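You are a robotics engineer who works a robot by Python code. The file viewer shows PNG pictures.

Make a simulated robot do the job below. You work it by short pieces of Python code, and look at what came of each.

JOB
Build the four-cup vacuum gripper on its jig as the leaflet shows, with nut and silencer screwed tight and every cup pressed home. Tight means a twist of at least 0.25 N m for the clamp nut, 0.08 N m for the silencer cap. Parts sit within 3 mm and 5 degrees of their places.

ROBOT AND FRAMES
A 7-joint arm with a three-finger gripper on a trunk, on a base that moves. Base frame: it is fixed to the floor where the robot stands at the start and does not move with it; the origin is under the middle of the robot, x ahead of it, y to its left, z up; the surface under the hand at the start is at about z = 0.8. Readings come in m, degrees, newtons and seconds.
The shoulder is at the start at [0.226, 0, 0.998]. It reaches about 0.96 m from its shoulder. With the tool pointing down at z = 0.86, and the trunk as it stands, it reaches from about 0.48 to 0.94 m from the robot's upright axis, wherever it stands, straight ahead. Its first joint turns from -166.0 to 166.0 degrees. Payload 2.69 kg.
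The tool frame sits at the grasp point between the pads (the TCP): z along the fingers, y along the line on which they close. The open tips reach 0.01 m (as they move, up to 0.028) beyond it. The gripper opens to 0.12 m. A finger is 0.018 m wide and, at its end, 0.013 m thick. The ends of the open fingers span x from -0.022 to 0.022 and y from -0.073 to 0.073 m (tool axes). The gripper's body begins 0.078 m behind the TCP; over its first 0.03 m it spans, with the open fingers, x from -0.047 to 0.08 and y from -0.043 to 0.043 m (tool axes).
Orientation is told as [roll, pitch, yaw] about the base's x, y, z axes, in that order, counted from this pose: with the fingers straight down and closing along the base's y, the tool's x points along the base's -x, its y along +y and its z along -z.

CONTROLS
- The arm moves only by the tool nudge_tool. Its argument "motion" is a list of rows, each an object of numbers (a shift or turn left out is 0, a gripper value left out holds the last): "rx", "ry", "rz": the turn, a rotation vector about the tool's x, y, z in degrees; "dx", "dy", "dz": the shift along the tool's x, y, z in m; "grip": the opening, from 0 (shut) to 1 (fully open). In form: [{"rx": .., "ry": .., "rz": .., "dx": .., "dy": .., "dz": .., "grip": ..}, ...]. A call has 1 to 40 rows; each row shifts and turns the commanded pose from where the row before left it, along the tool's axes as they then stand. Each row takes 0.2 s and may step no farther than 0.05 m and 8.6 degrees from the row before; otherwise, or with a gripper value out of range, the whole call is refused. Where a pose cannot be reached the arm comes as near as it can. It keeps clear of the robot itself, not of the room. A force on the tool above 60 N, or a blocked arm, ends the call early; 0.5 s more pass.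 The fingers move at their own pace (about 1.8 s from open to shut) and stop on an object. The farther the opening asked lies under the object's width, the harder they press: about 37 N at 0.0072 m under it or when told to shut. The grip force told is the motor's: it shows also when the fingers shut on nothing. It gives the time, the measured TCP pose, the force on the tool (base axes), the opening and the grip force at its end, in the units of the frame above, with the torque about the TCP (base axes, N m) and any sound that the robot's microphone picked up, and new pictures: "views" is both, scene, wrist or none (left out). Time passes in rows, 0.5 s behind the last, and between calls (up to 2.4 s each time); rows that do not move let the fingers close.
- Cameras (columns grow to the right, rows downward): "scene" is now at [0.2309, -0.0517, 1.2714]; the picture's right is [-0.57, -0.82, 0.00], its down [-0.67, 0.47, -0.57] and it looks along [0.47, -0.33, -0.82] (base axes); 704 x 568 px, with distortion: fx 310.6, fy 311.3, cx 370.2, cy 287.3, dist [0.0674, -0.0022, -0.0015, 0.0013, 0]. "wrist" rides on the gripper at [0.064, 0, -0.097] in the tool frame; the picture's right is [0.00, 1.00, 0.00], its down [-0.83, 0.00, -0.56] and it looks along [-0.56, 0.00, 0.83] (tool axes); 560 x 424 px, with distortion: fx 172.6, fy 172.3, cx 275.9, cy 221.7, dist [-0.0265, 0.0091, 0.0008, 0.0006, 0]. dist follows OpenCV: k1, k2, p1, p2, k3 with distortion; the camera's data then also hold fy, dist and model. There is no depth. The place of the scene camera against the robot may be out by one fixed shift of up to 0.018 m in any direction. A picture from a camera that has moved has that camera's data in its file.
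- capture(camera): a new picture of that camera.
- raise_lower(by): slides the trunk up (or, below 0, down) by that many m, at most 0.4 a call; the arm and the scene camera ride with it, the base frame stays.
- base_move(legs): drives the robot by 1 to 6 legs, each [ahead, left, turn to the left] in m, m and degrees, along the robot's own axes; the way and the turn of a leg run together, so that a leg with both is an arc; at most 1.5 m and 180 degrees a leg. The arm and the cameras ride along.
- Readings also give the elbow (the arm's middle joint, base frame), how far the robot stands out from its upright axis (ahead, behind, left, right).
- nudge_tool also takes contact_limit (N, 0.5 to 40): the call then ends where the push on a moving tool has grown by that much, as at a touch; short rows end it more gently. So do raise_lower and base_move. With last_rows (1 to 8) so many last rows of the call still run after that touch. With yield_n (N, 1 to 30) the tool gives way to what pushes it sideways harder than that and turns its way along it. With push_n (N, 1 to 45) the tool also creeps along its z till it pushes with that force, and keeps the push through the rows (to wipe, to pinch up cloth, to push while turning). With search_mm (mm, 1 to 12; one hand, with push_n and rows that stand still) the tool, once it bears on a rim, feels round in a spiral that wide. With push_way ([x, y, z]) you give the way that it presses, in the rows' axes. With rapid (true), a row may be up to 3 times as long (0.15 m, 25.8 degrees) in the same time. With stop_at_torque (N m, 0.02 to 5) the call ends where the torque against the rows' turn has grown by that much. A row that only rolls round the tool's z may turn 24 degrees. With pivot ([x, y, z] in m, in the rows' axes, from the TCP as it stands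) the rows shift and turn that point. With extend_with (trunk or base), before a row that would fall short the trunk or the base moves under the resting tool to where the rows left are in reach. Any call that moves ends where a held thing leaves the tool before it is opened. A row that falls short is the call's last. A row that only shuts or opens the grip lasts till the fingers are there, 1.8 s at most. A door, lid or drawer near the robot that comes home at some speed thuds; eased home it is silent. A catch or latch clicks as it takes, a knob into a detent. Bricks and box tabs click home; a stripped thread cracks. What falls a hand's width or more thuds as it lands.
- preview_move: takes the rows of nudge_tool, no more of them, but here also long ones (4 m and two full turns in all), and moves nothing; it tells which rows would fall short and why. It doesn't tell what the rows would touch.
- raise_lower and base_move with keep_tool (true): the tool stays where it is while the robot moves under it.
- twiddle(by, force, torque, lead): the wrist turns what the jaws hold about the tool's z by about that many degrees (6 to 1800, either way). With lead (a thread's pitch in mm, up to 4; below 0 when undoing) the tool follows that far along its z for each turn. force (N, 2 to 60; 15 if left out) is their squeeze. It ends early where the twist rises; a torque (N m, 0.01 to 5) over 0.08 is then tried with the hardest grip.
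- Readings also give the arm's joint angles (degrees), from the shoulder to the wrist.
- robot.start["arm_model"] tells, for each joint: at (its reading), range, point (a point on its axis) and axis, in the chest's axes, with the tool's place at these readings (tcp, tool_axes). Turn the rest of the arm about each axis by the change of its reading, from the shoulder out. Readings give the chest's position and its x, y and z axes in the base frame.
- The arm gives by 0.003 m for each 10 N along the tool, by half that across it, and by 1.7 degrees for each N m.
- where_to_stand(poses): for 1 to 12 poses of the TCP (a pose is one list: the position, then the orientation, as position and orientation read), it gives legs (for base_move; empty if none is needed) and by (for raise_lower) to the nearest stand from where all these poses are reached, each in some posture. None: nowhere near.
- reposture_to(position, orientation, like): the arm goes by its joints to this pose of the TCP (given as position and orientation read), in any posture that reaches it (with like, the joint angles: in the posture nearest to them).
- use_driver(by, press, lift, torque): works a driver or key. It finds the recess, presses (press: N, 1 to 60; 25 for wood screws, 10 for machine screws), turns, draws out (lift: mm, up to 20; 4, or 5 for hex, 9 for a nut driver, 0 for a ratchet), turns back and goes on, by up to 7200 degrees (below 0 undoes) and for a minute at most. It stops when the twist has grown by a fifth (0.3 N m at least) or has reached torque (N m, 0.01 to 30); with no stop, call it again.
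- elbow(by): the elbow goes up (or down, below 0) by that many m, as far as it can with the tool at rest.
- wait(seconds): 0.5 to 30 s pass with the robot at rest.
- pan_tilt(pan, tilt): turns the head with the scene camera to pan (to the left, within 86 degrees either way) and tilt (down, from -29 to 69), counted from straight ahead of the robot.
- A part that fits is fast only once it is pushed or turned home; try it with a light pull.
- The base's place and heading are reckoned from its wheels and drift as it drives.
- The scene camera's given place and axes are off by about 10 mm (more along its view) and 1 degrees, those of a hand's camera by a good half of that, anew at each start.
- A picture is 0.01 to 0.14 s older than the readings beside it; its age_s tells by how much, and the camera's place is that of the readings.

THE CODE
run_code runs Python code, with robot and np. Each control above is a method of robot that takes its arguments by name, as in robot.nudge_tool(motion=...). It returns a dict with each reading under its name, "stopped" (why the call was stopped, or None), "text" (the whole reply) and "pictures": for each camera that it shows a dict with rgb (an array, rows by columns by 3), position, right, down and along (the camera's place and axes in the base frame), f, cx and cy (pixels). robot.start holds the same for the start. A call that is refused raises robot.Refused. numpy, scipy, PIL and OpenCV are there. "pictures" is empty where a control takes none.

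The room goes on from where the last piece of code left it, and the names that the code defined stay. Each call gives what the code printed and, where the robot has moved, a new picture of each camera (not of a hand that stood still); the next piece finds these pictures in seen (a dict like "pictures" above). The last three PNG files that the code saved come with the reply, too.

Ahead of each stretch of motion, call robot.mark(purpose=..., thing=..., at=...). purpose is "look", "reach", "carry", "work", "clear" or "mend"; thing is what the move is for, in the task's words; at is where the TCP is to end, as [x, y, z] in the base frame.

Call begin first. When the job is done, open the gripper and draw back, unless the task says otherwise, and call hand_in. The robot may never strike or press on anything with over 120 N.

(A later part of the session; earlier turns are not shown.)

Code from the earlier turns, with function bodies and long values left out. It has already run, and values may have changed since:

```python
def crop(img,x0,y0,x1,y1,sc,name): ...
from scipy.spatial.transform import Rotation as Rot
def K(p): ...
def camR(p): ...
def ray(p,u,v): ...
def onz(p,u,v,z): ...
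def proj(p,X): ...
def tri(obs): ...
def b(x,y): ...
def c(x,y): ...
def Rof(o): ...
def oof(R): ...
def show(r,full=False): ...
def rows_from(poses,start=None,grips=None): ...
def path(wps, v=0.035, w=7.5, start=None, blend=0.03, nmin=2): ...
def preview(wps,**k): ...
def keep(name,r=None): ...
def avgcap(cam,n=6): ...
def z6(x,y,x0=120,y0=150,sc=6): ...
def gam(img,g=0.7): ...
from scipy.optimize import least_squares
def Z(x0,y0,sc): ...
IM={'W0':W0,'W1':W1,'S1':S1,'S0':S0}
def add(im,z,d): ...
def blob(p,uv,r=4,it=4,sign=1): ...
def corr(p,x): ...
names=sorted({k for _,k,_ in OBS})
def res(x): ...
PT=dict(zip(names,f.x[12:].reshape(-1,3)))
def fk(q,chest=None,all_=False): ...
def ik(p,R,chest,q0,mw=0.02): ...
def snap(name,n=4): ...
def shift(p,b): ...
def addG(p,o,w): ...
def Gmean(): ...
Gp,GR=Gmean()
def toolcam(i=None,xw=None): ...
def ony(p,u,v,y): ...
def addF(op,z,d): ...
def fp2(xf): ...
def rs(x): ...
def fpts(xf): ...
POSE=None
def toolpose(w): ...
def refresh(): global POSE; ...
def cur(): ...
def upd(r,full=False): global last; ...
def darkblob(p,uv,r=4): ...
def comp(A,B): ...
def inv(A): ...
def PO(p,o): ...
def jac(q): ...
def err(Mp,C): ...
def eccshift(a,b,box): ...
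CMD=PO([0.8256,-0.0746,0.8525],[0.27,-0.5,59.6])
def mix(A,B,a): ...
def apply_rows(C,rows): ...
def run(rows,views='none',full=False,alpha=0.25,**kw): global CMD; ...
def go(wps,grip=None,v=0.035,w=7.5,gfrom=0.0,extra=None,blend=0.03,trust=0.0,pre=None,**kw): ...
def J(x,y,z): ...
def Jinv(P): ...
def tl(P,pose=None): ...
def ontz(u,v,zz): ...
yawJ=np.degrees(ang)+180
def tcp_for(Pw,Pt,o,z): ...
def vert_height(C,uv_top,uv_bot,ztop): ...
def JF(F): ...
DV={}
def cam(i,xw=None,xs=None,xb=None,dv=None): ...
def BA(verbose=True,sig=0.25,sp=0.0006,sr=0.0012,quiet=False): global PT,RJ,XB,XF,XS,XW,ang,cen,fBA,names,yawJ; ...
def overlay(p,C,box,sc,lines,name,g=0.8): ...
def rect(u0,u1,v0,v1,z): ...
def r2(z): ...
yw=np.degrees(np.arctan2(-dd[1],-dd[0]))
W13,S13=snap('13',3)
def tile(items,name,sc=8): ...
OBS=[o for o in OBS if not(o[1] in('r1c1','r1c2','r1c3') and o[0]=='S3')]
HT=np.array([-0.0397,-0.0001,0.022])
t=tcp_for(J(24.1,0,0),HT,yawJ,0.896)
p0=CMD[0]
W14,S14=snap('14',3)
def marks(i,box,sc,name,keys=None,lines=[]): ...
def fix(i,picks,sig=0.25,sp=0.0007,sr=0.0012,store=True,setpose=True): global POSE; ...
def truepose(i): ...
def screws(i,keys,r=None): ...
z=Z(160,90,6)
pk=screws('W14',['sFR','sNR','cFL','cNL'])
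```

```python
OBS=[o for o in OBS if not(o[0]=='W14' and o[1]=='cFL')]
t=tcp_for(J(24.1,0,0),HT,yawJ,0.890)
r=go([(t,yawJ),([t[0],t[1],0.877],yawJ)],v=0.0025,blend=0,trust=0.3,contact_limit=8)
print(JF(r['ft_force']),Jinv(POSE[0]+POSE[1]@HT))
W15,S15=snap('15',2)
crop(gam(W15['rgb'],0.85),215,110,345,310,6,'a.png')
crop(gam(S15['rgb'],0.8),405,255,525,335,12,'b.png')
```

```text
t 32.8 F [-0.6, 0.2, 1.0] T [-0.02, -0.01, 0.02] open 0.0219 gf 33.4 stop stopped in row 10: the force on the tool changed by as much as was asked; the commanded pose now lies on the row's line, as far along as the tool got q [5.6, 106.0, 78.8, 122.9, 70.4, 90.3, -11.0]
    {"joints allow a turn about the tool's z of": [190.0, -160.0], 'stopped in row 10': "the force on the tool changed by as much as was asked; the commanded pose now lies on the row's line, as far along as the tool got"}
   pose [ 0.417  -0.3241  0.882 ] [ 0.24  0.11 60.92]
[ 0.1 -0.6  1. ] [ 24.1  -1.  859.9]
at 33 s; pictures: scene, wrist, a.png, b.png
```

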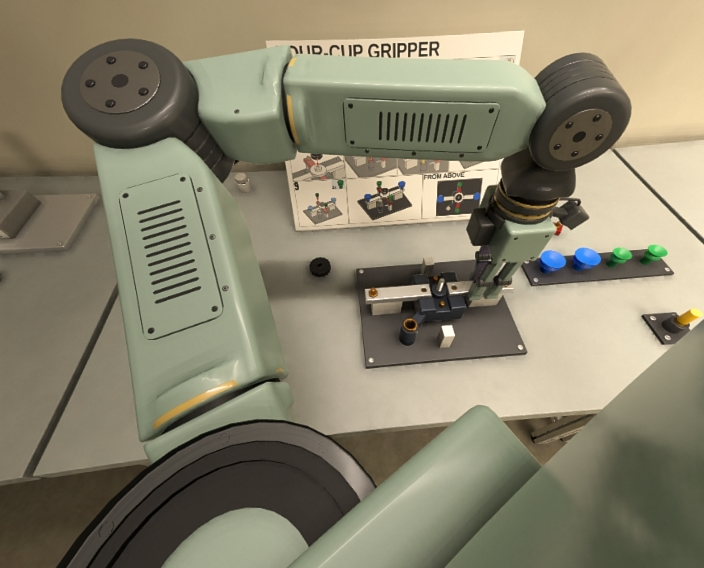

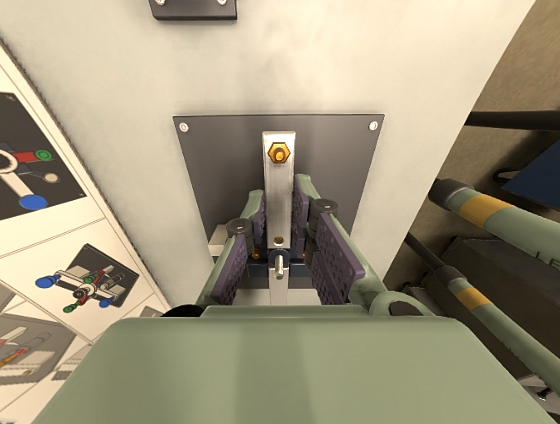

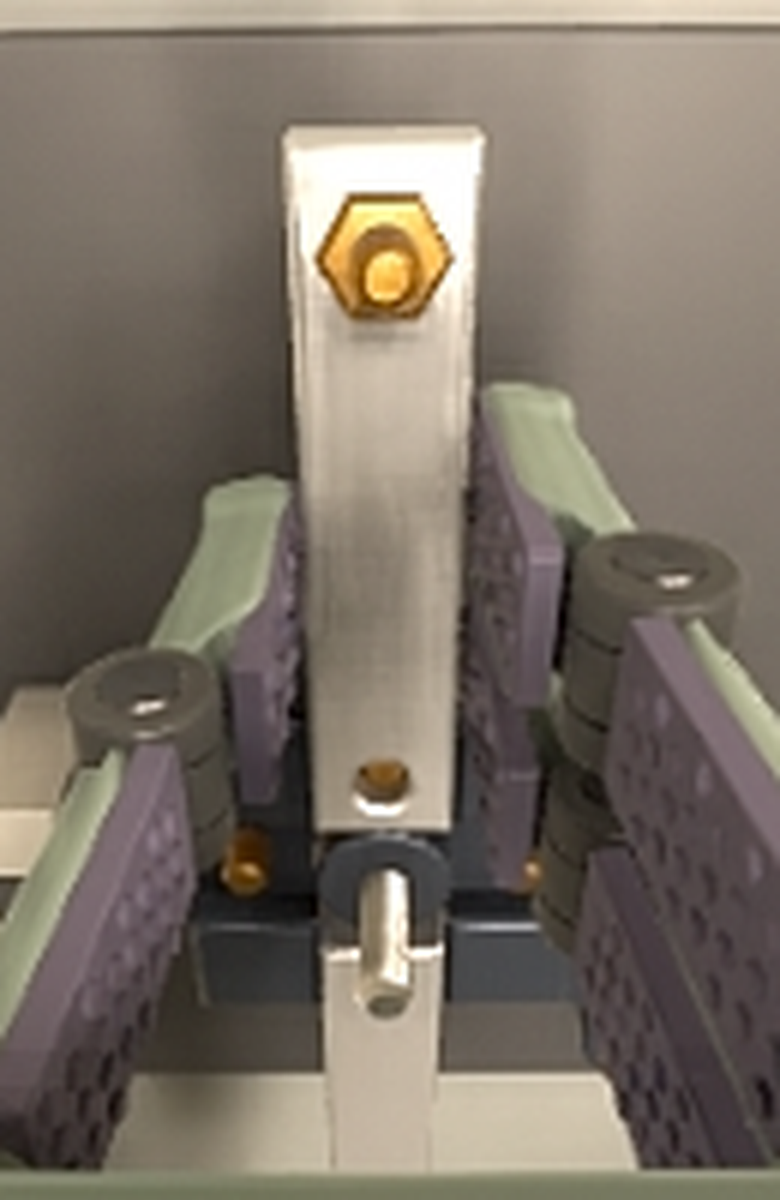

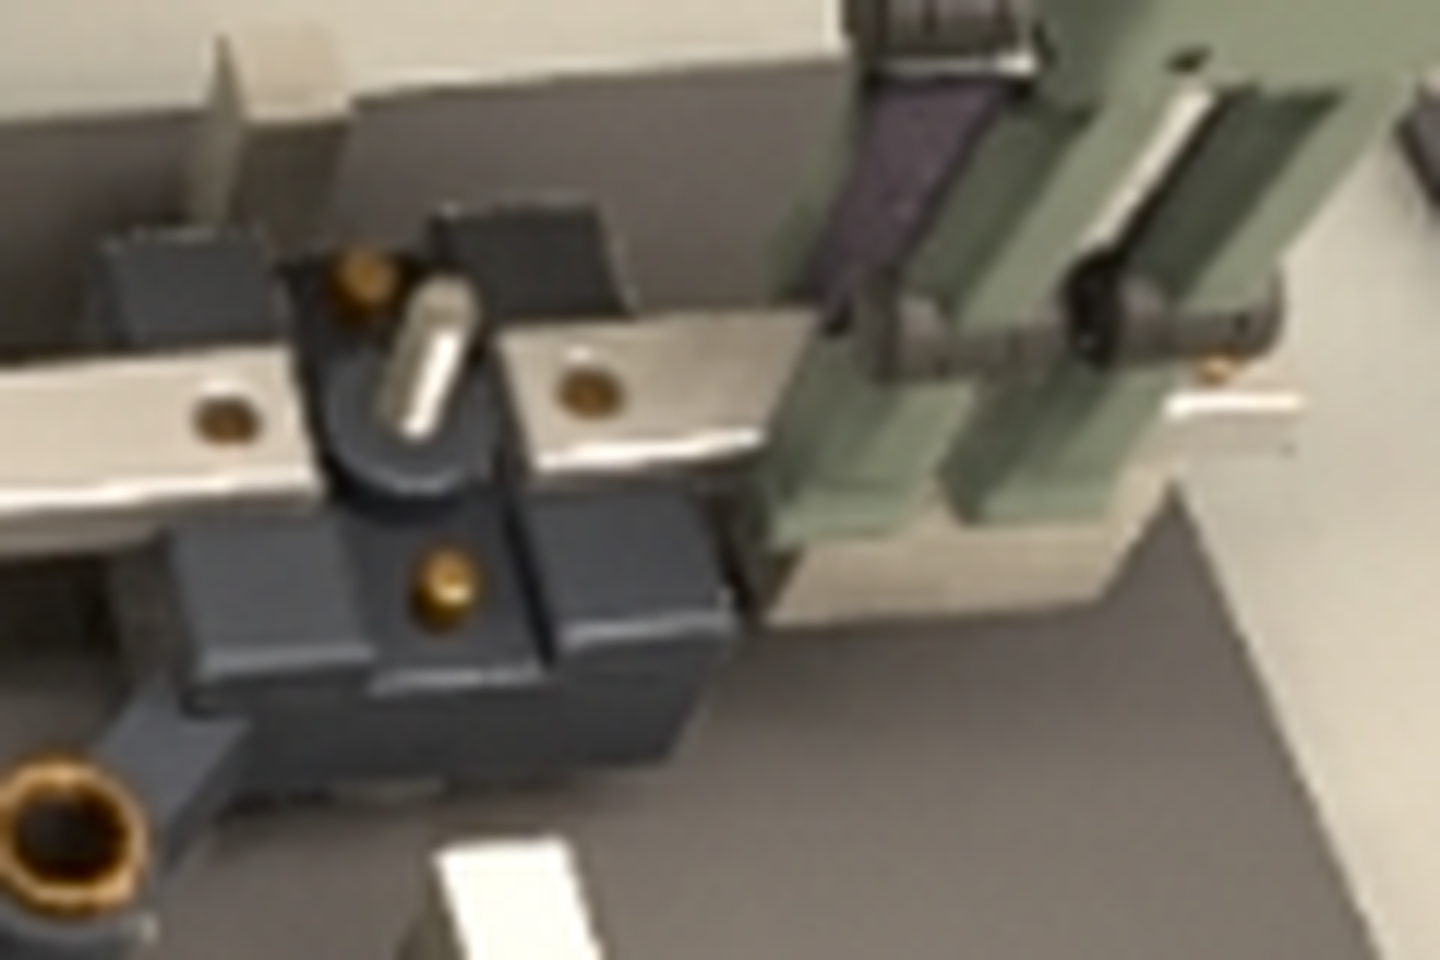

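```python
r1=PT['r1h'];dd=PT['r1b']-r1;dd[2]=0;L=np.linalg.norm(dd);dd/=L;g=r1+0.037*dd;yw=np.degrees(np.arctan2(-dd[1],-dd[0]));print(g,yw,L)
print(onz(cam('S3'),*Z(510,205,7)(340,118),0.821),PT['r2h'])
p0=CMD[0]
wp=[([p0[0],p0[1],0.915],yawJ),(J(20,0,0.935),67),(J(-200,-15,0.935),98),([g[0],g[1]-0.025,0.885],131),([g[0],g[1],0.853],yw)]
pr=preview(wp,v=0.04,blend=0.02)
if 'every row is in reach' in pr['text']:
    robot.mark(purpose='clear',thing='second long white arm',at=[float(p0[0]),float(p0[1]),0.915])
    r=run([{'grip':0.31}])
    robot.mark(purpose='reach',thing='first short red arm',at=[float(g[0]),float(g[1]),0.831])
    r=go(wp,v=0.04,blend=0.02,extra=[{}])
    W16,S16=snap('16',3)
    crop(gam(W16['rgb'],0.85),200,110,360,270,7,'a.png')
```

```text
[0.5864 0.1267 0.8101] 134.7592982150717 0.04261186010068629
[ 0.4532 -0.5945  0.821 ] [ 0.4933 -0.5735  0.8103]
every row is in reach
t 33.3 F [-0.3, 1.1, -0.3] T [-0.02, 0.02, -0.01] open 0.0373 gf 0.1 stop None q [5.6, 106.0, 78.8, 122.9, 70.4, 90.3, -11.0]
    {'mean force': [-0.06, -0.01, 0.15], "joints allow a turn about the tool's z of": [190.0, -160.0]}
   pose [ 0.417  -0.3242  0.8819] [ 0.24  0.09 60.91]
   meas-cmd [ 0.01 -0.07 -0.08  0.02 -0.   -0.  ]
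t 37.1 F [0.1, 0.3, 0.3] T [-0.01, 0.02, -0.01] open 0.0373 gf 0.1 stop None q [-85.8, 96.4, 74.7, 137.7, 74.8, 95.2, -8.5]
    {"joints allow a turn about the tool's z of": [180.0, -120.0]}
   pose [0.5879 0.1257 0.8547] [ -0.53   0.21 134.99]
   meas-cmd [ 1.44 -1.01  1.73  0.22 -0.53  0.23]
at 37 s; pictures: scene, wrist, a.png
```

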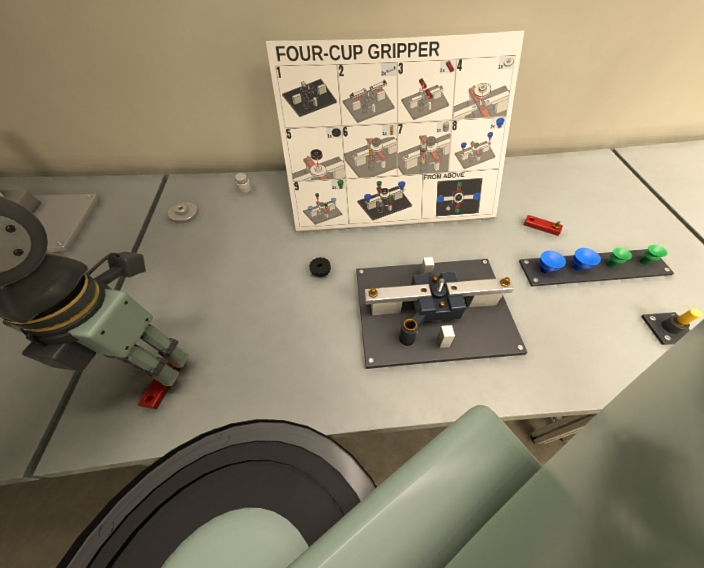

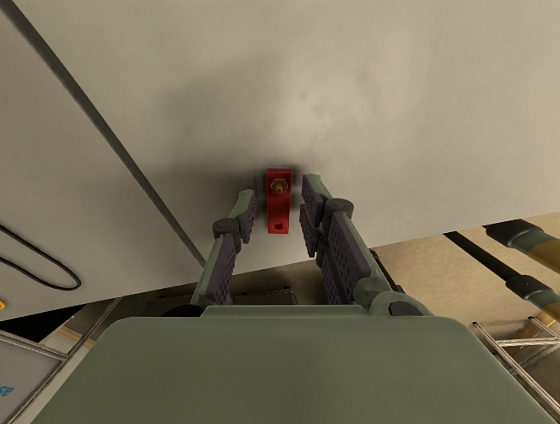

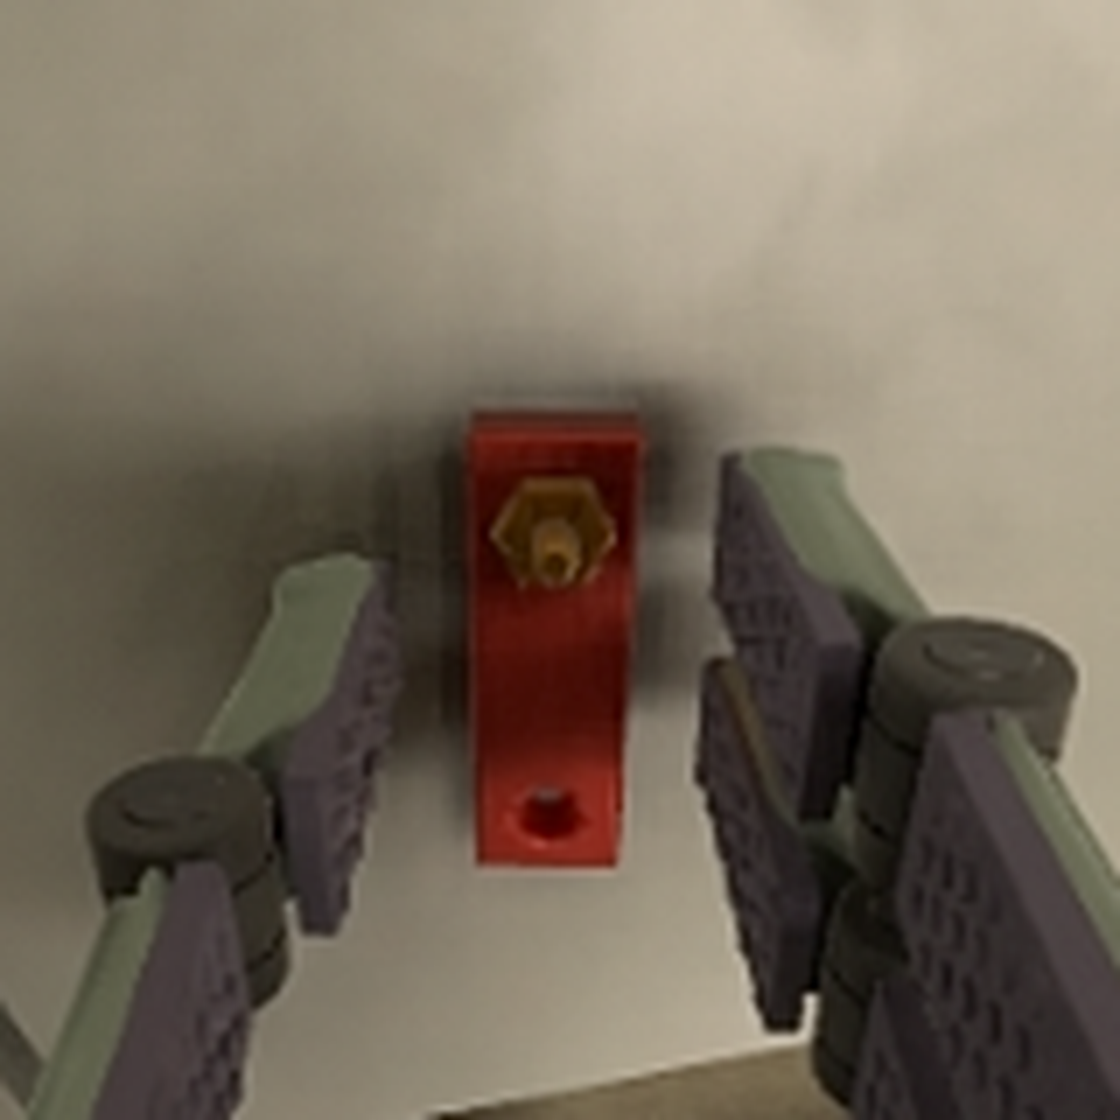

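```python
z=Z(200,110,7);C=cam('W16');Q={}
for k,xy,zz in [('hole',(549,815),.810),('c1',(468,432),.810),('c2',(646,432),.810),('c3',(476,865),.810),('c4',(618,865),.810),('barb',(556,566),.8215)]:
    Q[k]=X=onz(C,*z(*xy),zz); print(k,X,np.round(tl(X)*1e3,1))
dd=(Q['c1']+Q['c2']-Q['c3']-Q['c4']);dd/=np.linalg.norm(dd);yw=np.degrees(np.arctan2(-dd[1],-dd[0]));g=(Q['hole']+r1)/2+0.0375*dd;print(g,yw)
r=go([([g[0],g[1],0.8315],yw)],v=0.008,trust=0.3,contact_limit=6)
if not r['stopped']: r=run([{'grip':0.10},{}])
W17,S17=snap('17',3)
crop(gam(W17['rgb'],0.7),210,130,350,270,8,'a.png')
```

```text
hole [0.5608 0.1539 0.81  ] [-39.3  -0.3  44.6]
c1 [0.6092 0.1198 0.81  ] [ 19.1 -10.5  44.9]
c2 [0.5935 0.1042 0.81  ] [19.  11.7 44.7]
c3 [0.5621 0.1686 0.81  ] [-48.7 -11.7  44.7]
c4 [0.5465 0.153  0.81  ] [-48.7  10.4  44.5]
barb [0.5922 0.1213 0.8215] [ 6.   0.4 33.2]
[0.5866 0.1264 0.8101] 133.95477504080887
t 38.5 F [-0.1, 0.6, 0.5] T [0.01, 0.0, 0.04] open 0.0373 gf 0.0 stop None q [-86.3, 94.7, 78.2, 138.6, 78.0, 93.9, -7.2]
    {"joints allow a turn about the tool's z of": [180.0, -150.0]}
   pose [0.5871 0.1267 0.833 ] [ -0.03   0.27 133.98]
   meas-cmd [ 0.88 -0.01  1.86 -0.12 -0.33  0.08]
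t 39.7 F [-0.5, -0.6, -0.2] T [-0.04, -0.01, 0.01] open 0.022 gf 32.9 stop None q [-86.1, 94.9, 78.3, 138.5, 77.9, 94.0, -7.3]
    {'mean force': [0.14, 0.08, -0.15], "joints allow a turn about the tool's z of": [180.0, -150.0]}
   pose [0.5866 0.1268 0.8328] [  0.05   0.09 133.91]
   meas-cmd [ 0.1   0.17  1.2  -0.02 -0.06 -0.01]
at 40 s; pictures: scene, wrist, a.png
```

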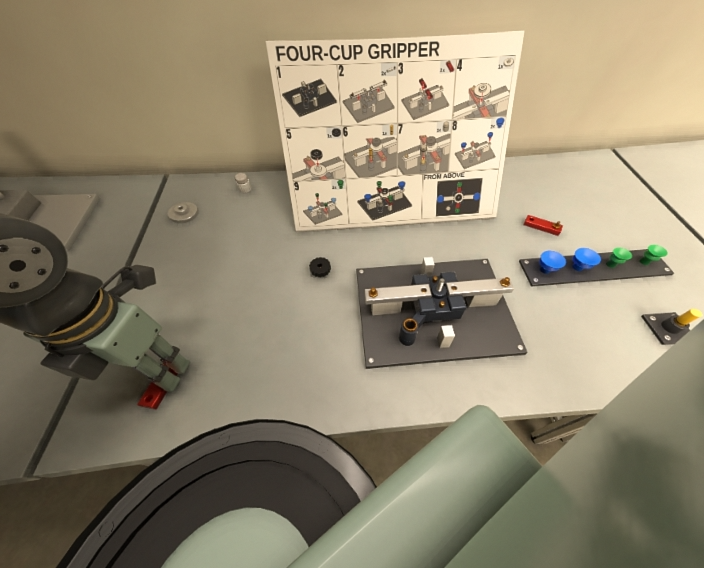

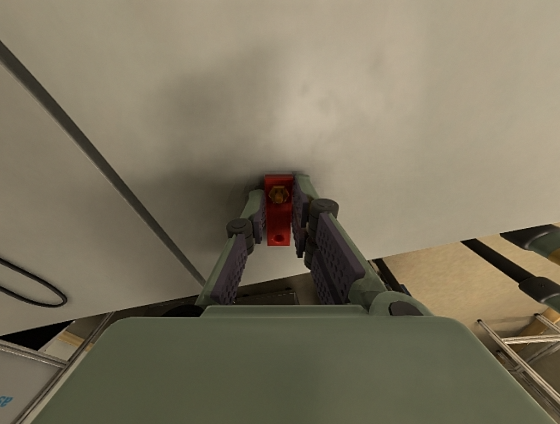

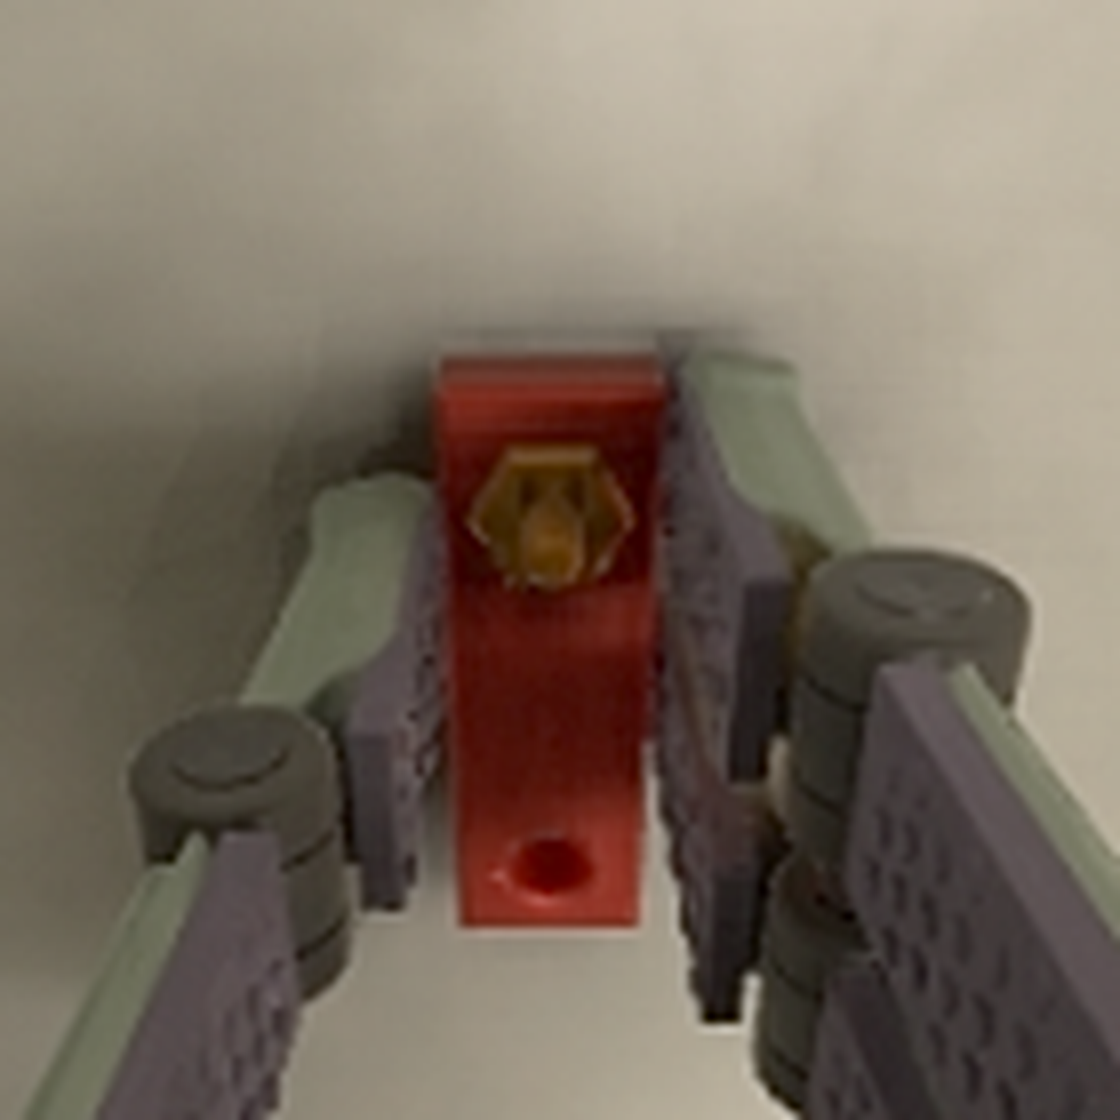

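```python
z=Z(210,130,8);zz=0.0228
for k,xy,dz in [('hole',(549,870),0),('c1',(437,385),0),('c2',(668,385),0),('c3',(460,927),0),('c4',(638,927),0),('barb',(552,560),-.0115)]: print(k,np.round(ontz(*z(*xy),zz+dz)*1e3,1),end=' ')
HT=ontz(*z(549,870),zz);print()
t=tcp_for(J(0,24.1,0),HT,yawJ+90,0.897)
robot.mark(purpose='carry',thing='first short red arm',at=[float(t[0]),float(t[1]),0.883])
p0=CMD[0]
r=go([([p0[0],p0[1],0.857],yw),(J(-300,-25,0.915),138),(J(-130,40,0.935),146),(J(-15,62,0.928),yawJ+90),([t[0],t[1],0.912],yawJ+90),(t,yawJ+90)],v=0.04,blend=0.02,extra=[{}])
W18,S18=snap('18',3)
print(Jinv(POSE[0]+POSE[1]@HT))
marks('W18',(130,100,430,320),5,'a.png')
```

```text
hole [-38.2  -0.4  22.8] c1 [ 21.  -11.1  22.8] c2 [20.9 10.8 22.8] c3 [-47.1 -11.2  22.8] c4 [-47.3  10.5  22.8] barb [ 8.2 -0.3 11.3] 
t 43.1 F [-0.2, 0.2, -0.9] T [-0.01, 0.0, 0.02] open 0.022 gf 33.0 stop None q [-6.2, 110.0, 79.7, 119.3, 67.8, 88.8, -85.7]
    {"joints allow a turn about the tool's z of": [260.0, -90.0]}
   pose [ 0.5056 -0.2993  0.8973] [ -0.07   0.22 151.07]
   meas-cmd [ 2.43  0.15  0.33 -0.05 -0.22  0.11]
[ -1.3  26.2 874.4]
at 43 s; pictures: scene, wrist, a.png
```

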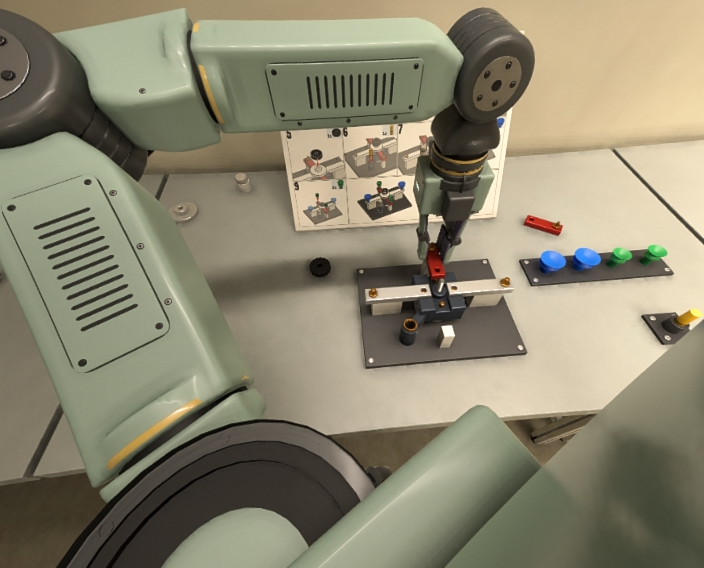

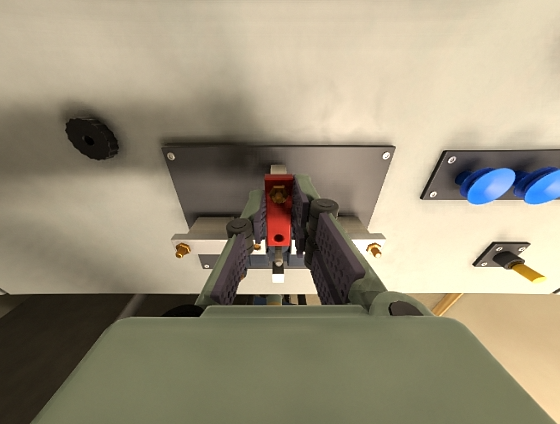

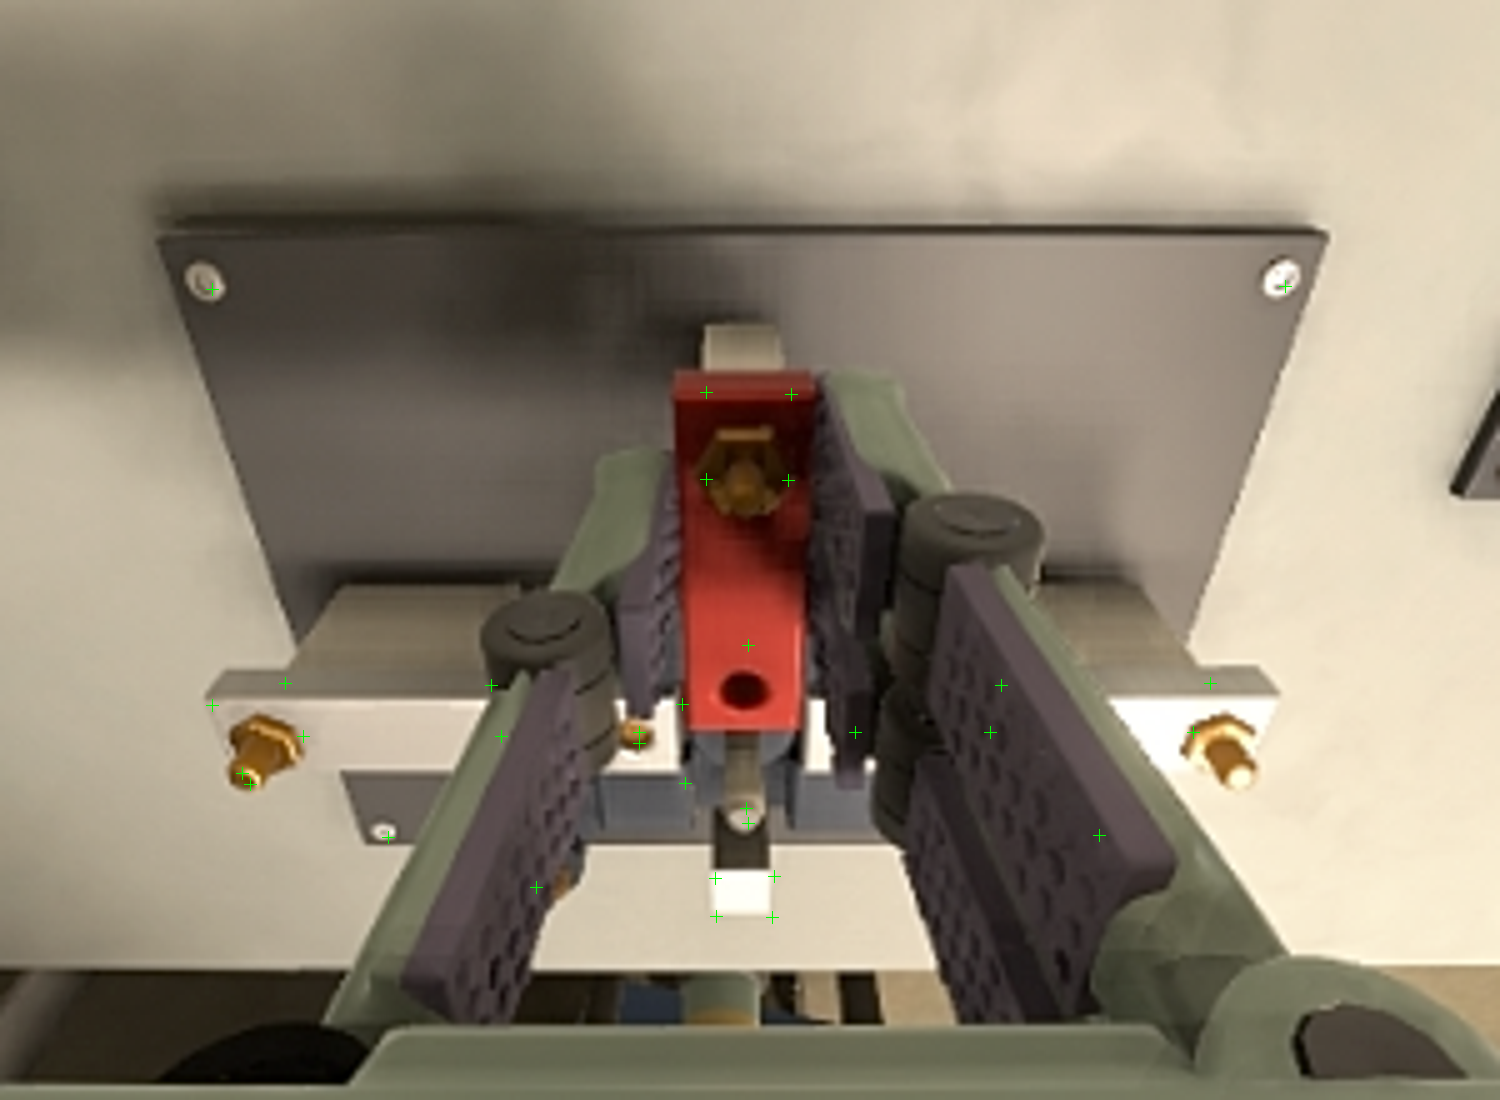

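```python
z=Z(130,100,5)
pk=screws('W18',['sFR','sFL','sNL','cFL','cNL'])
pk.update(Nli=z(709,870),Nri=z(772,870),Nlo=z(712,915),Nro=z(769,915),Lh=z(635,737),Lb=z(247,776),stud=z(744,818))
fix('W18',pk)
print(Jinv(POSE[0]+POSE[1]@HT),oof(POSE[1]),Jinv(CMD[0]+CMD[1]@HT),oof(CMD[1]))
print(ontz(*z(744,691),0.0228),ontz(*z(689,729),0.0228),ontz(*z(800,729),0.0228))
add('W18',z,dict(Rb=(1240,776)))
add('W14',Z(160,90,6),{})
add('S16',Z(0,0,1),{})
crop(gam(W18['rgb'],0.85),415,140,560,290,8,'a.png');crop(gam(W18['rgb'],0.6),55,105,135,170,10,'b.png')
crop(gam(S16['rgb'],0.8),360,255,525,345,9,'c.png')
```

```text
fix W18 [-1.44 -0.06  0.27] [0.02 0.01 0.09] res {'sFR': [-2.8, -0.6], 'sFL': [0.4, 0.1], 'sNL': [-0.2, -5.3], 'cFL': [-0.0, 0.7], 'cNL': [0.2, -2.8], 'Nli': [0.6, 1.0], 'Nri': [-0.3, 0.4], 'Nlo': [0.2, -0.4], 'Nro': [0.0, -0.3], 'Lh': [0.1, 0.1], 'Lb': [-0.4, 0.4], 'stud': [0.0, -0.0]}
[ -0.4  25.  874.7] [ -0.0777   0.2024 151.1612] [ -0.3  24.6 874.2] [ -0.0164   0.0549 150.9869]
[-0.0376 -0.0002  0.0228] [-0.047  -0.0109  0.0228] [-0.0472  0.0108  0.0228]
at 43 s; pictures: a.png, b.png, c.png
```

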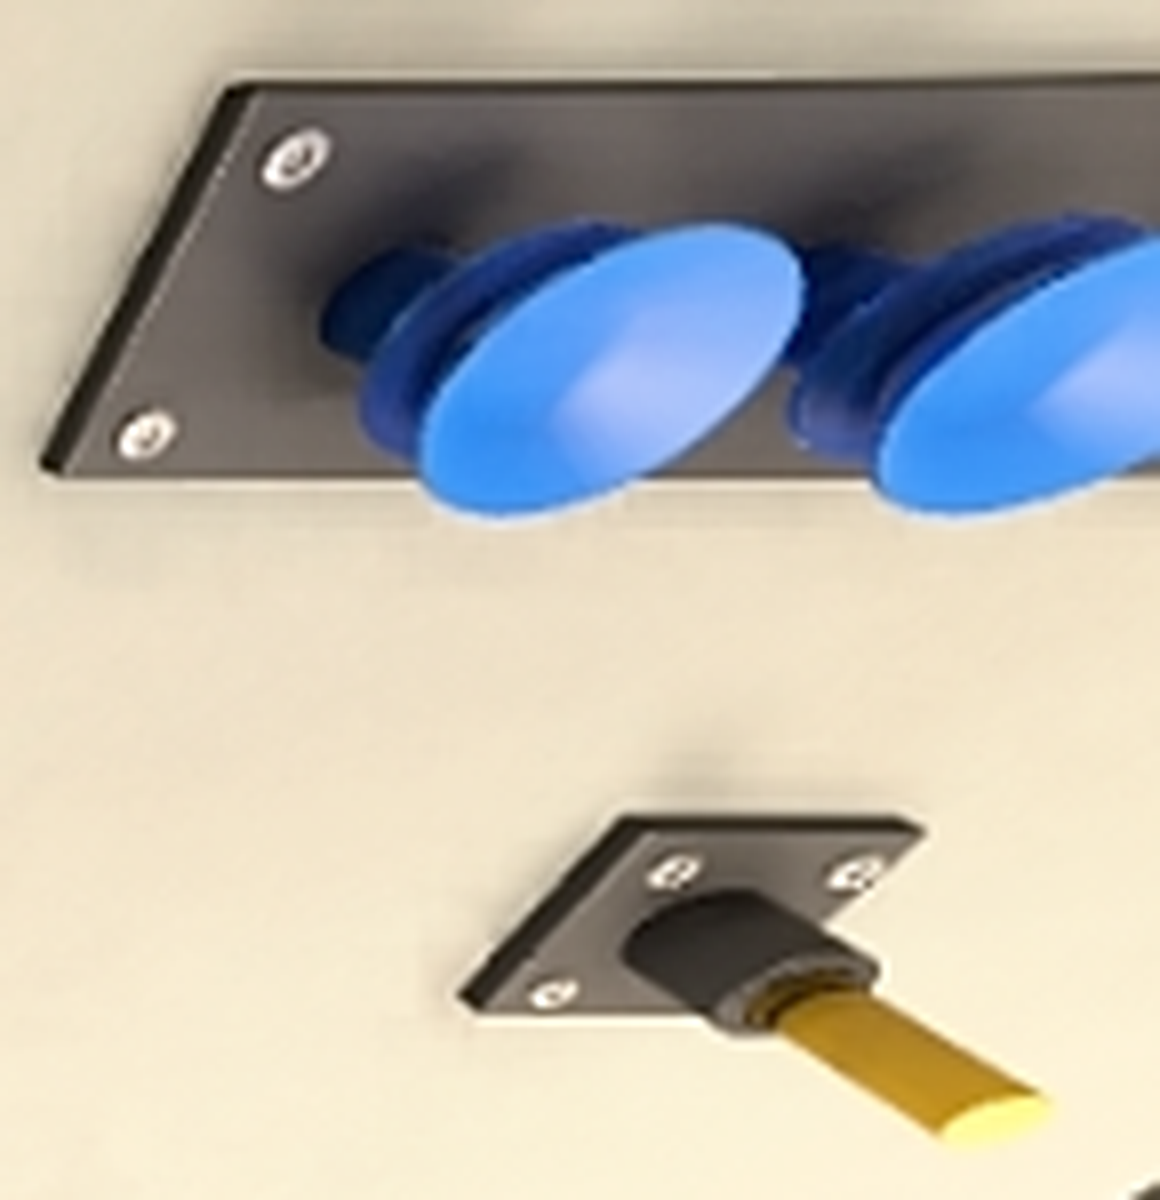

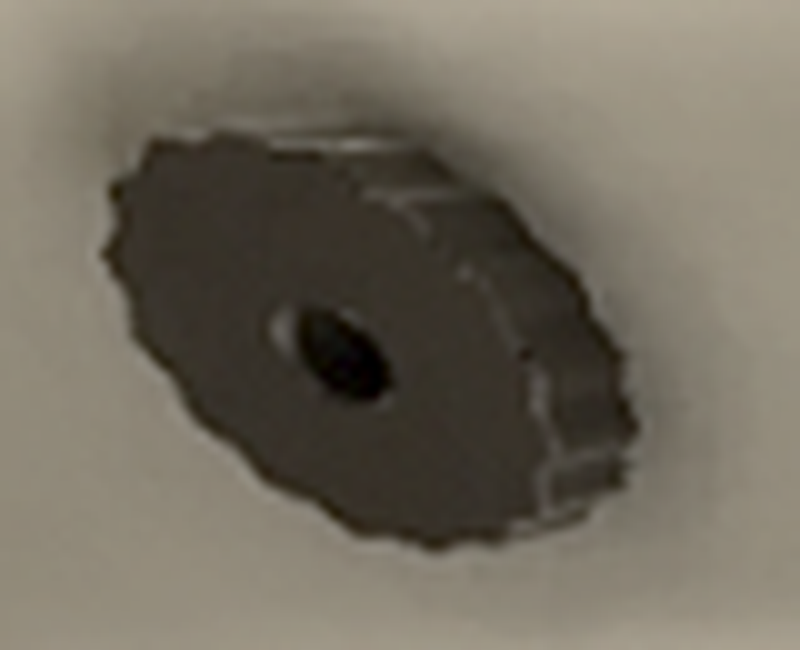

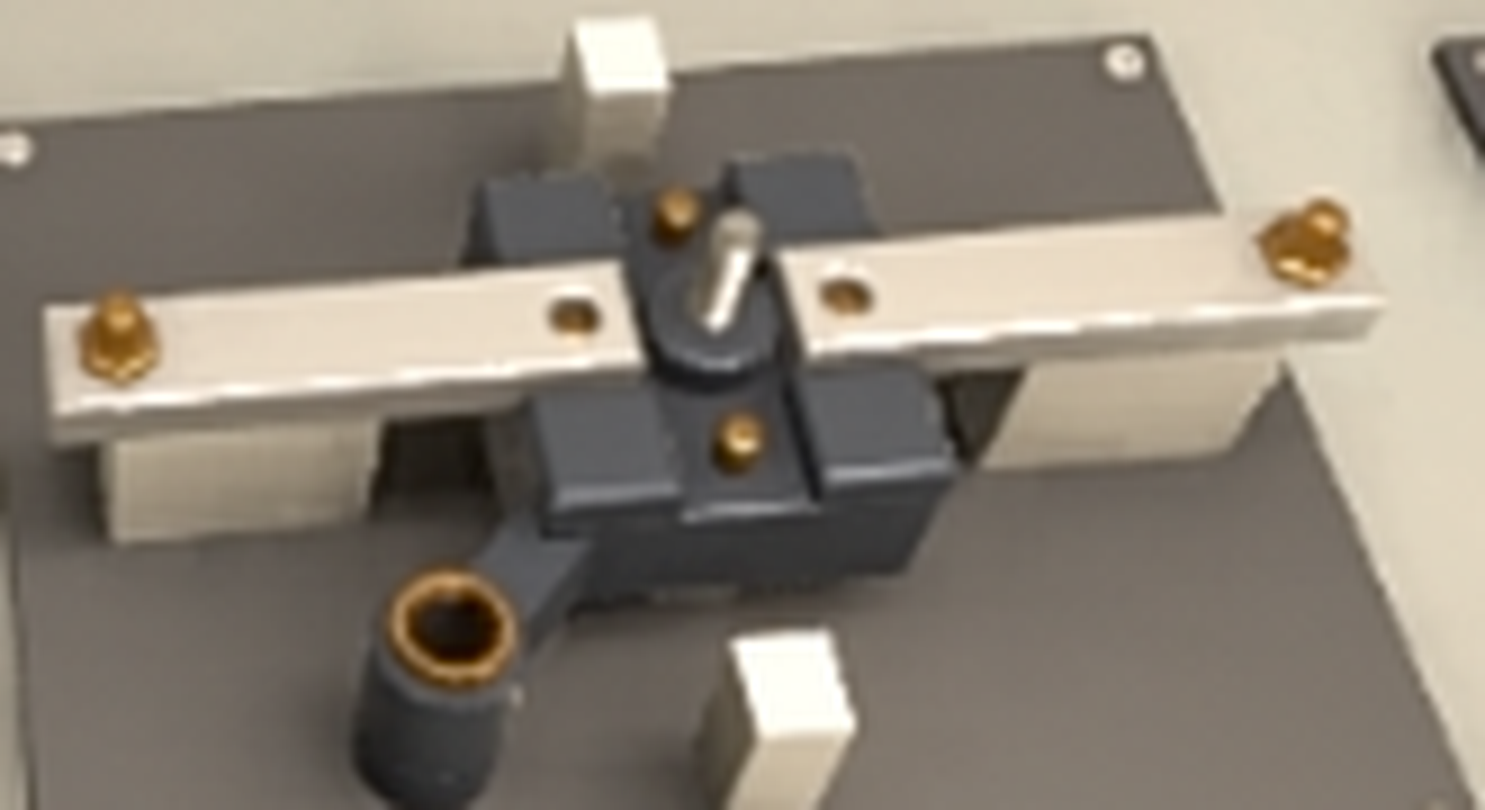

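```python
OBS=[o for o in OBS if o[0]!='W18']
z=Z(130,100,5);z2=Z(415,140,8)
pk=dict(sFL=z(205,282),sFR=z(1281,277),sNL=z(384,832),Nli=z(709,871),Nri=z(772,871),Nlo=z(712,915),Nro=z(769,915),Lh=z(635,737),Lb=z(247,776),stud=z(744,818),cFL=z2(296,159),cNL=z2(147,434),yFL=z2(673,873),yNL=z2(554,994),ytop=z2(996,1119),nut=Z(55,105,10)(332,352))
fix('W18',pk); add('W18',z,dict(Rb=(1240,776)));add('S16',Z(360,255,9),dict(Rb=(1325,215),Lb=(120,308),sFR=(1125,62),stud=(738,228),port=(454,625),Lh=(574,316)))
add('W18',z2,dict(b1=(612,371)));add('S3',Z(510,205,7),dict(b1=(306,381),b2=(546,358),g1=(790,339),g2=(1035,320)));add('S1',Z(470,190,6),dict(b1=(243,349),b2=(441,333),g1=(639,317),g2=(840,298)))
add('W0',Z(90,80,4),dict(g2=(116,369),g1=(240,421)))
HT=np.array([-0.0378,-0.0003,0.0228])
print(Jinv(POSE[0]+POSE[1]@HT),oof(POSE[1]),Jinv(CMD[0]+CMD[1]@HT),oof(CMD[1]))
t=tcp_for(J(0,24.1,0),HT,yawJ+90,0.891)
r=go([(t,yawJ+90),([t[0],t[1],0.878],yawJ+90)],v=0.0025,blend=0,trust=0.6,contact_limit=8)
print(JF(r['ft_force']),Jinv(POSE[0]+POSE[1]@HT))
W19,S19=snap('19',2)
crop(gam(W19['rgb'],0.8),215,150,345,300,7,'a.png')
crop(gam(S19['rgb'],0.8),390,235,490,325,11,'b.png')
```

```text
fix W18 [-1.92 -0.15  0.07] [-0.03  0.05 -0.04] res {'sFL': [-0.1, -0.0], 'sFR': [0.2, 0.1], 'sNL': [0.0, 0.3], 'Nli': [0.6, 0.7], 'Nri': [-0.3, 0.1], 'Nlo': [0.2, -0.5], 'Nro': [0.0, -0.5], 'Lh': [-0.1, 0.0], 'Lb': [-0.7, 0.5], 'stud': [-0.1, -0.2], 'cFL': [0.0, -0.1], 'cNL': [0.0, 0.2], 'yFL': [0.2, 0.0], 'yNL': [0.0, 0.2], 'ytop': [-0.3, -0.2], 'nut': [1.2, -0.2]}
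[ -0.1  25.  874.5] [ -0.0153   0.185  151.0306] [ -0.3  25.1 874.2] [ -0.0164   0.0549 150.9869]
t 45.6 F [-0.3, 0.8, 0.4] T [-0.02, -0.03, 0.0] open 0.022 gf 33.2 stop stopped in row 10: the force on the tool changed by as much as was asked; the commanded pose now lies on the row's line, as far along as the tool got q [-6.0, 109.1, 81.5, 120.0, 68.9, 87.6, -86.0]
    {"joints allow a turn about the tool's z of": [260.0, -90.0], 'stopped in row 10': "the force on the tool changed by as much as was asked; the commanded pose now lies on the row's line, as far along as the tool got"}
   pose [ 0.5032 -0.2995  0.883 ] [ -0.    -0.36 150.98]
[-0.6 -0.7  0.4] [  0.   24.5 860.4]
at 46 s; pictures: scene, wrist, a.png, b.png
```

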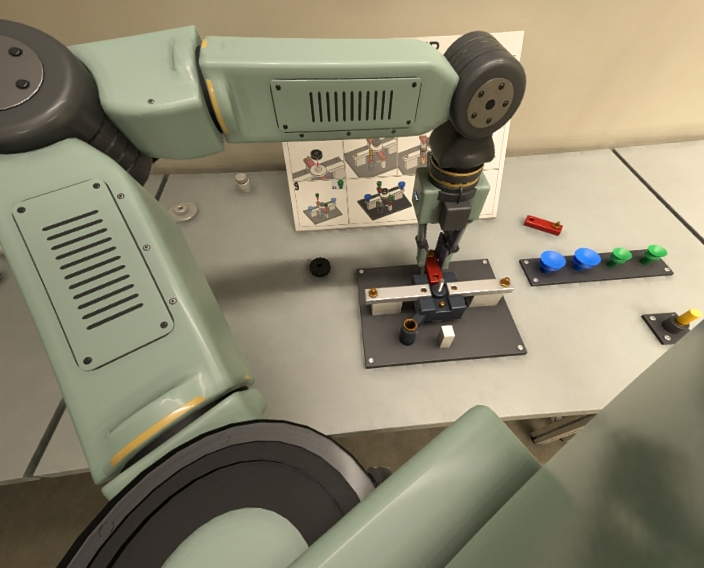

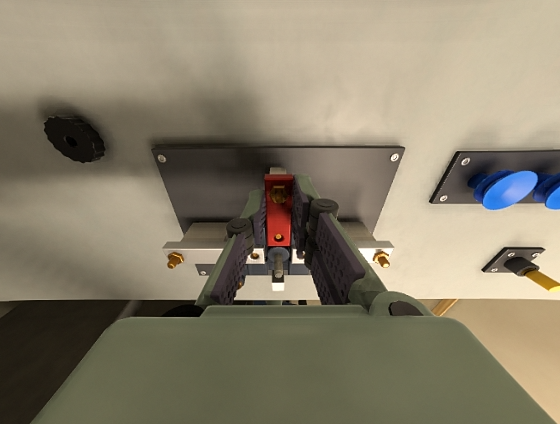

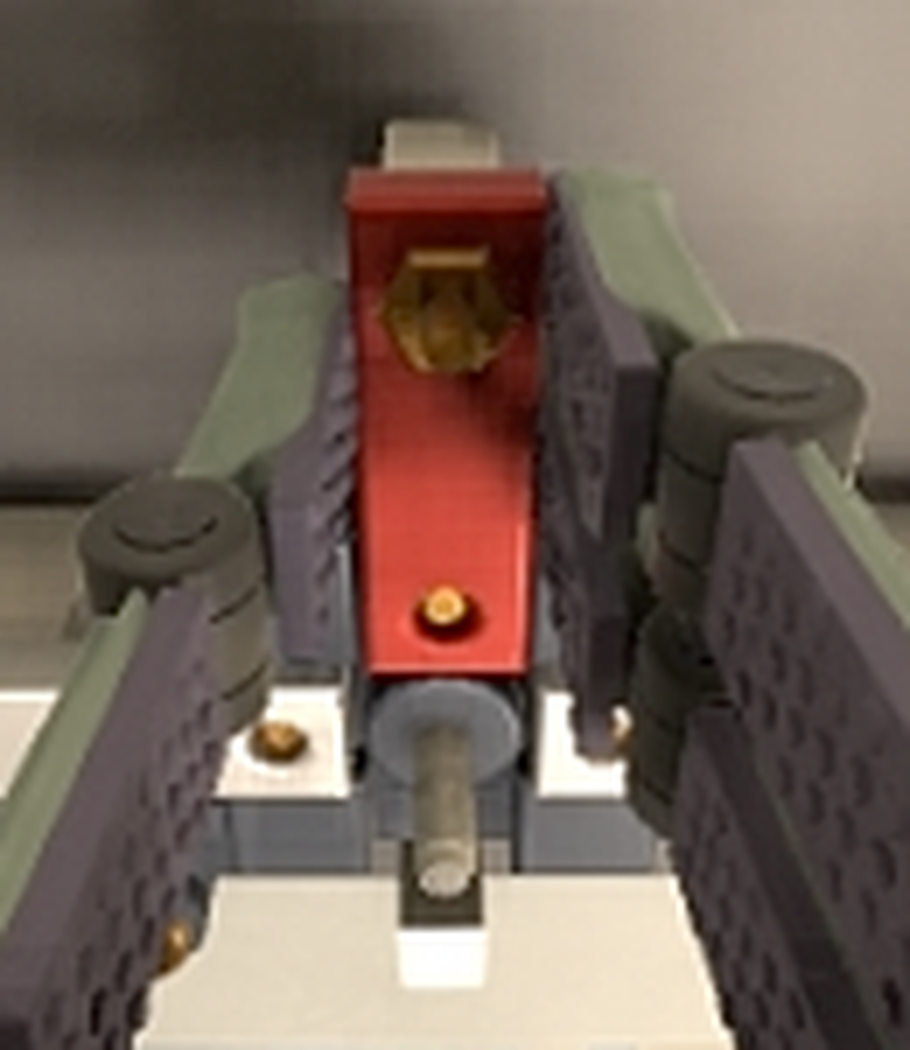

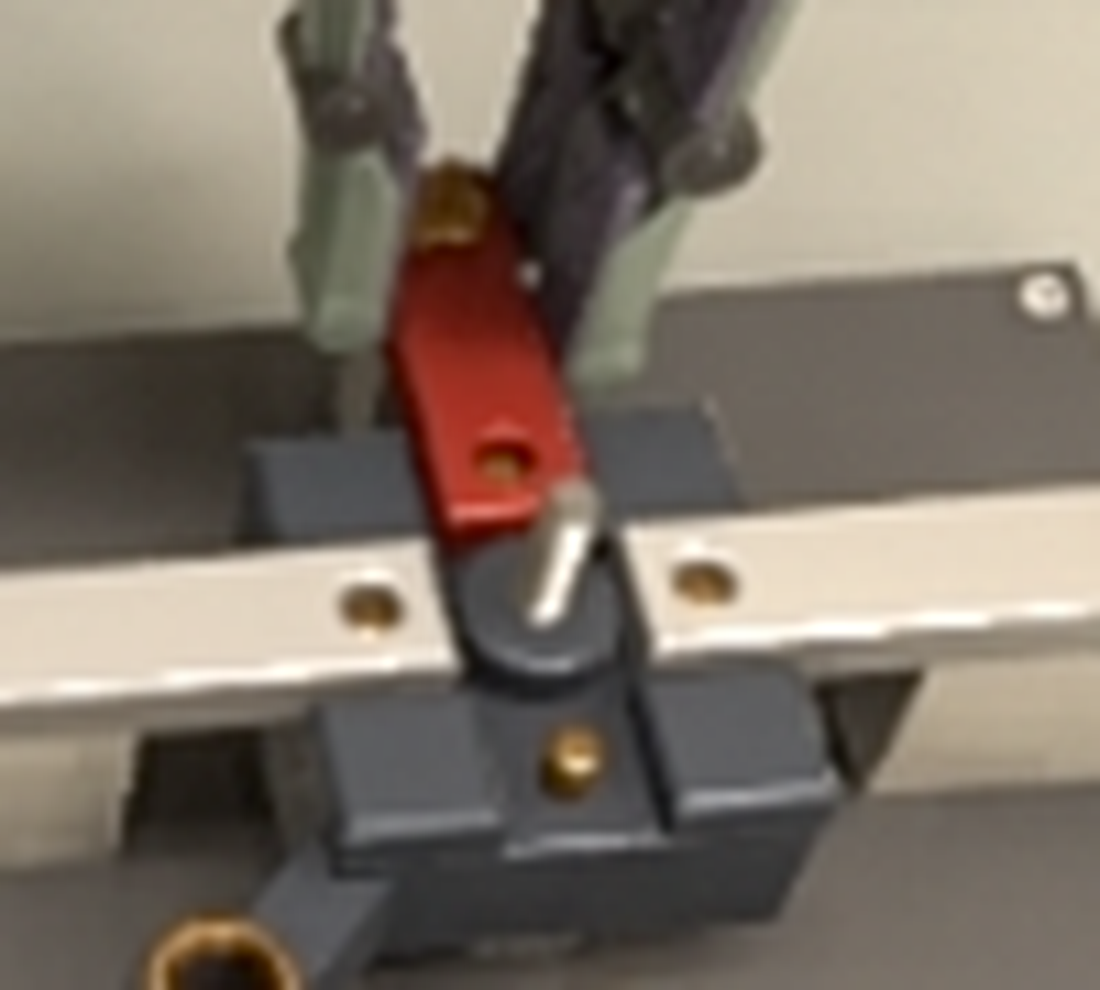

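```python
r2=PT['r2h'];dd=onz(cam('S3'),*Z(510,205,7)(340,118),0.821)-r2;dd[2]=0;dd/=np.linalg.norm(dd);g=r2+0.0375*dd;yw=np.degrees(np.arctan2(dd[1],dd[0]))%360;print(g,yw,Jinv(g))
p0=CMD[0]
wp=[([p0[0],p0[1],0.913],yawJ+90),(J(110,100,0.928),172),(J(255,160,0.89),yw-3),([g[0],g[1],0.853],yw)]
pr=preview(wp,v=0.04,blend=0.02)
if 'every row is in reach' in pr['text']:
    robot.mark(purpose='clear',thing='first short red arm',at=[float(p0[0]),float(p0[1]),0.913])
    r=run([{'grip':0.31}])
    robot.mark(purpose='reach',thing='second short red arm',at=[float(g[0]),float(g[1]),0.831])
    r=go(wp,v=0.04,blend=0.02,extra=[{}])
    W20,S20=snap('20',3)
    crop(gam(W20['rgb'],0.85),200,90,360,250,7,'a.png')
```

```text
[ 0.4601 -0.5909  0.8103] 207.6363080362549 [276.  166.2 810.3]
every row is in reach
t 46.4 F [0.0, -0.1, 0.5] T [0.02, 0.01, 0.02] open 0.0371 gf 0.0 stop None q [-5.9, 109.1, 81.5, 119.8, 68.9, 87.6, -85.9]
    {'mean force': [-0.23, 0.25, -0.06], "joints allow a turn about the tool's z of": [260.0, -90.0]}
   pose [ 0.5036 -0.2993  0.8818] [ -0.03  -0.31 150.96]
   meas-cmd [ 0.4   0.21 -1.15 -0.   -0.05 -0.02]
t 49.3 F [0.8, 0.4, 0.5] T [0.01, -0.04, -0.02] open 0.0371 gf 0.0 stop None q [44.7, 103.1, 97.3, 59.8, 75.2, 90.5, -131.2]
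    {"joints allow a turn about the tool's z of": [300.0, -40.0]}
   pose [ 0.4603 -0.5898  0.8513] [   0.02    0.22 -152.61]
   meas-cmd [ 0.18  1.04 -1.67  0.08 -0.2  -0.25]
at 49 s; pictures: scene, wrist, a.png
```

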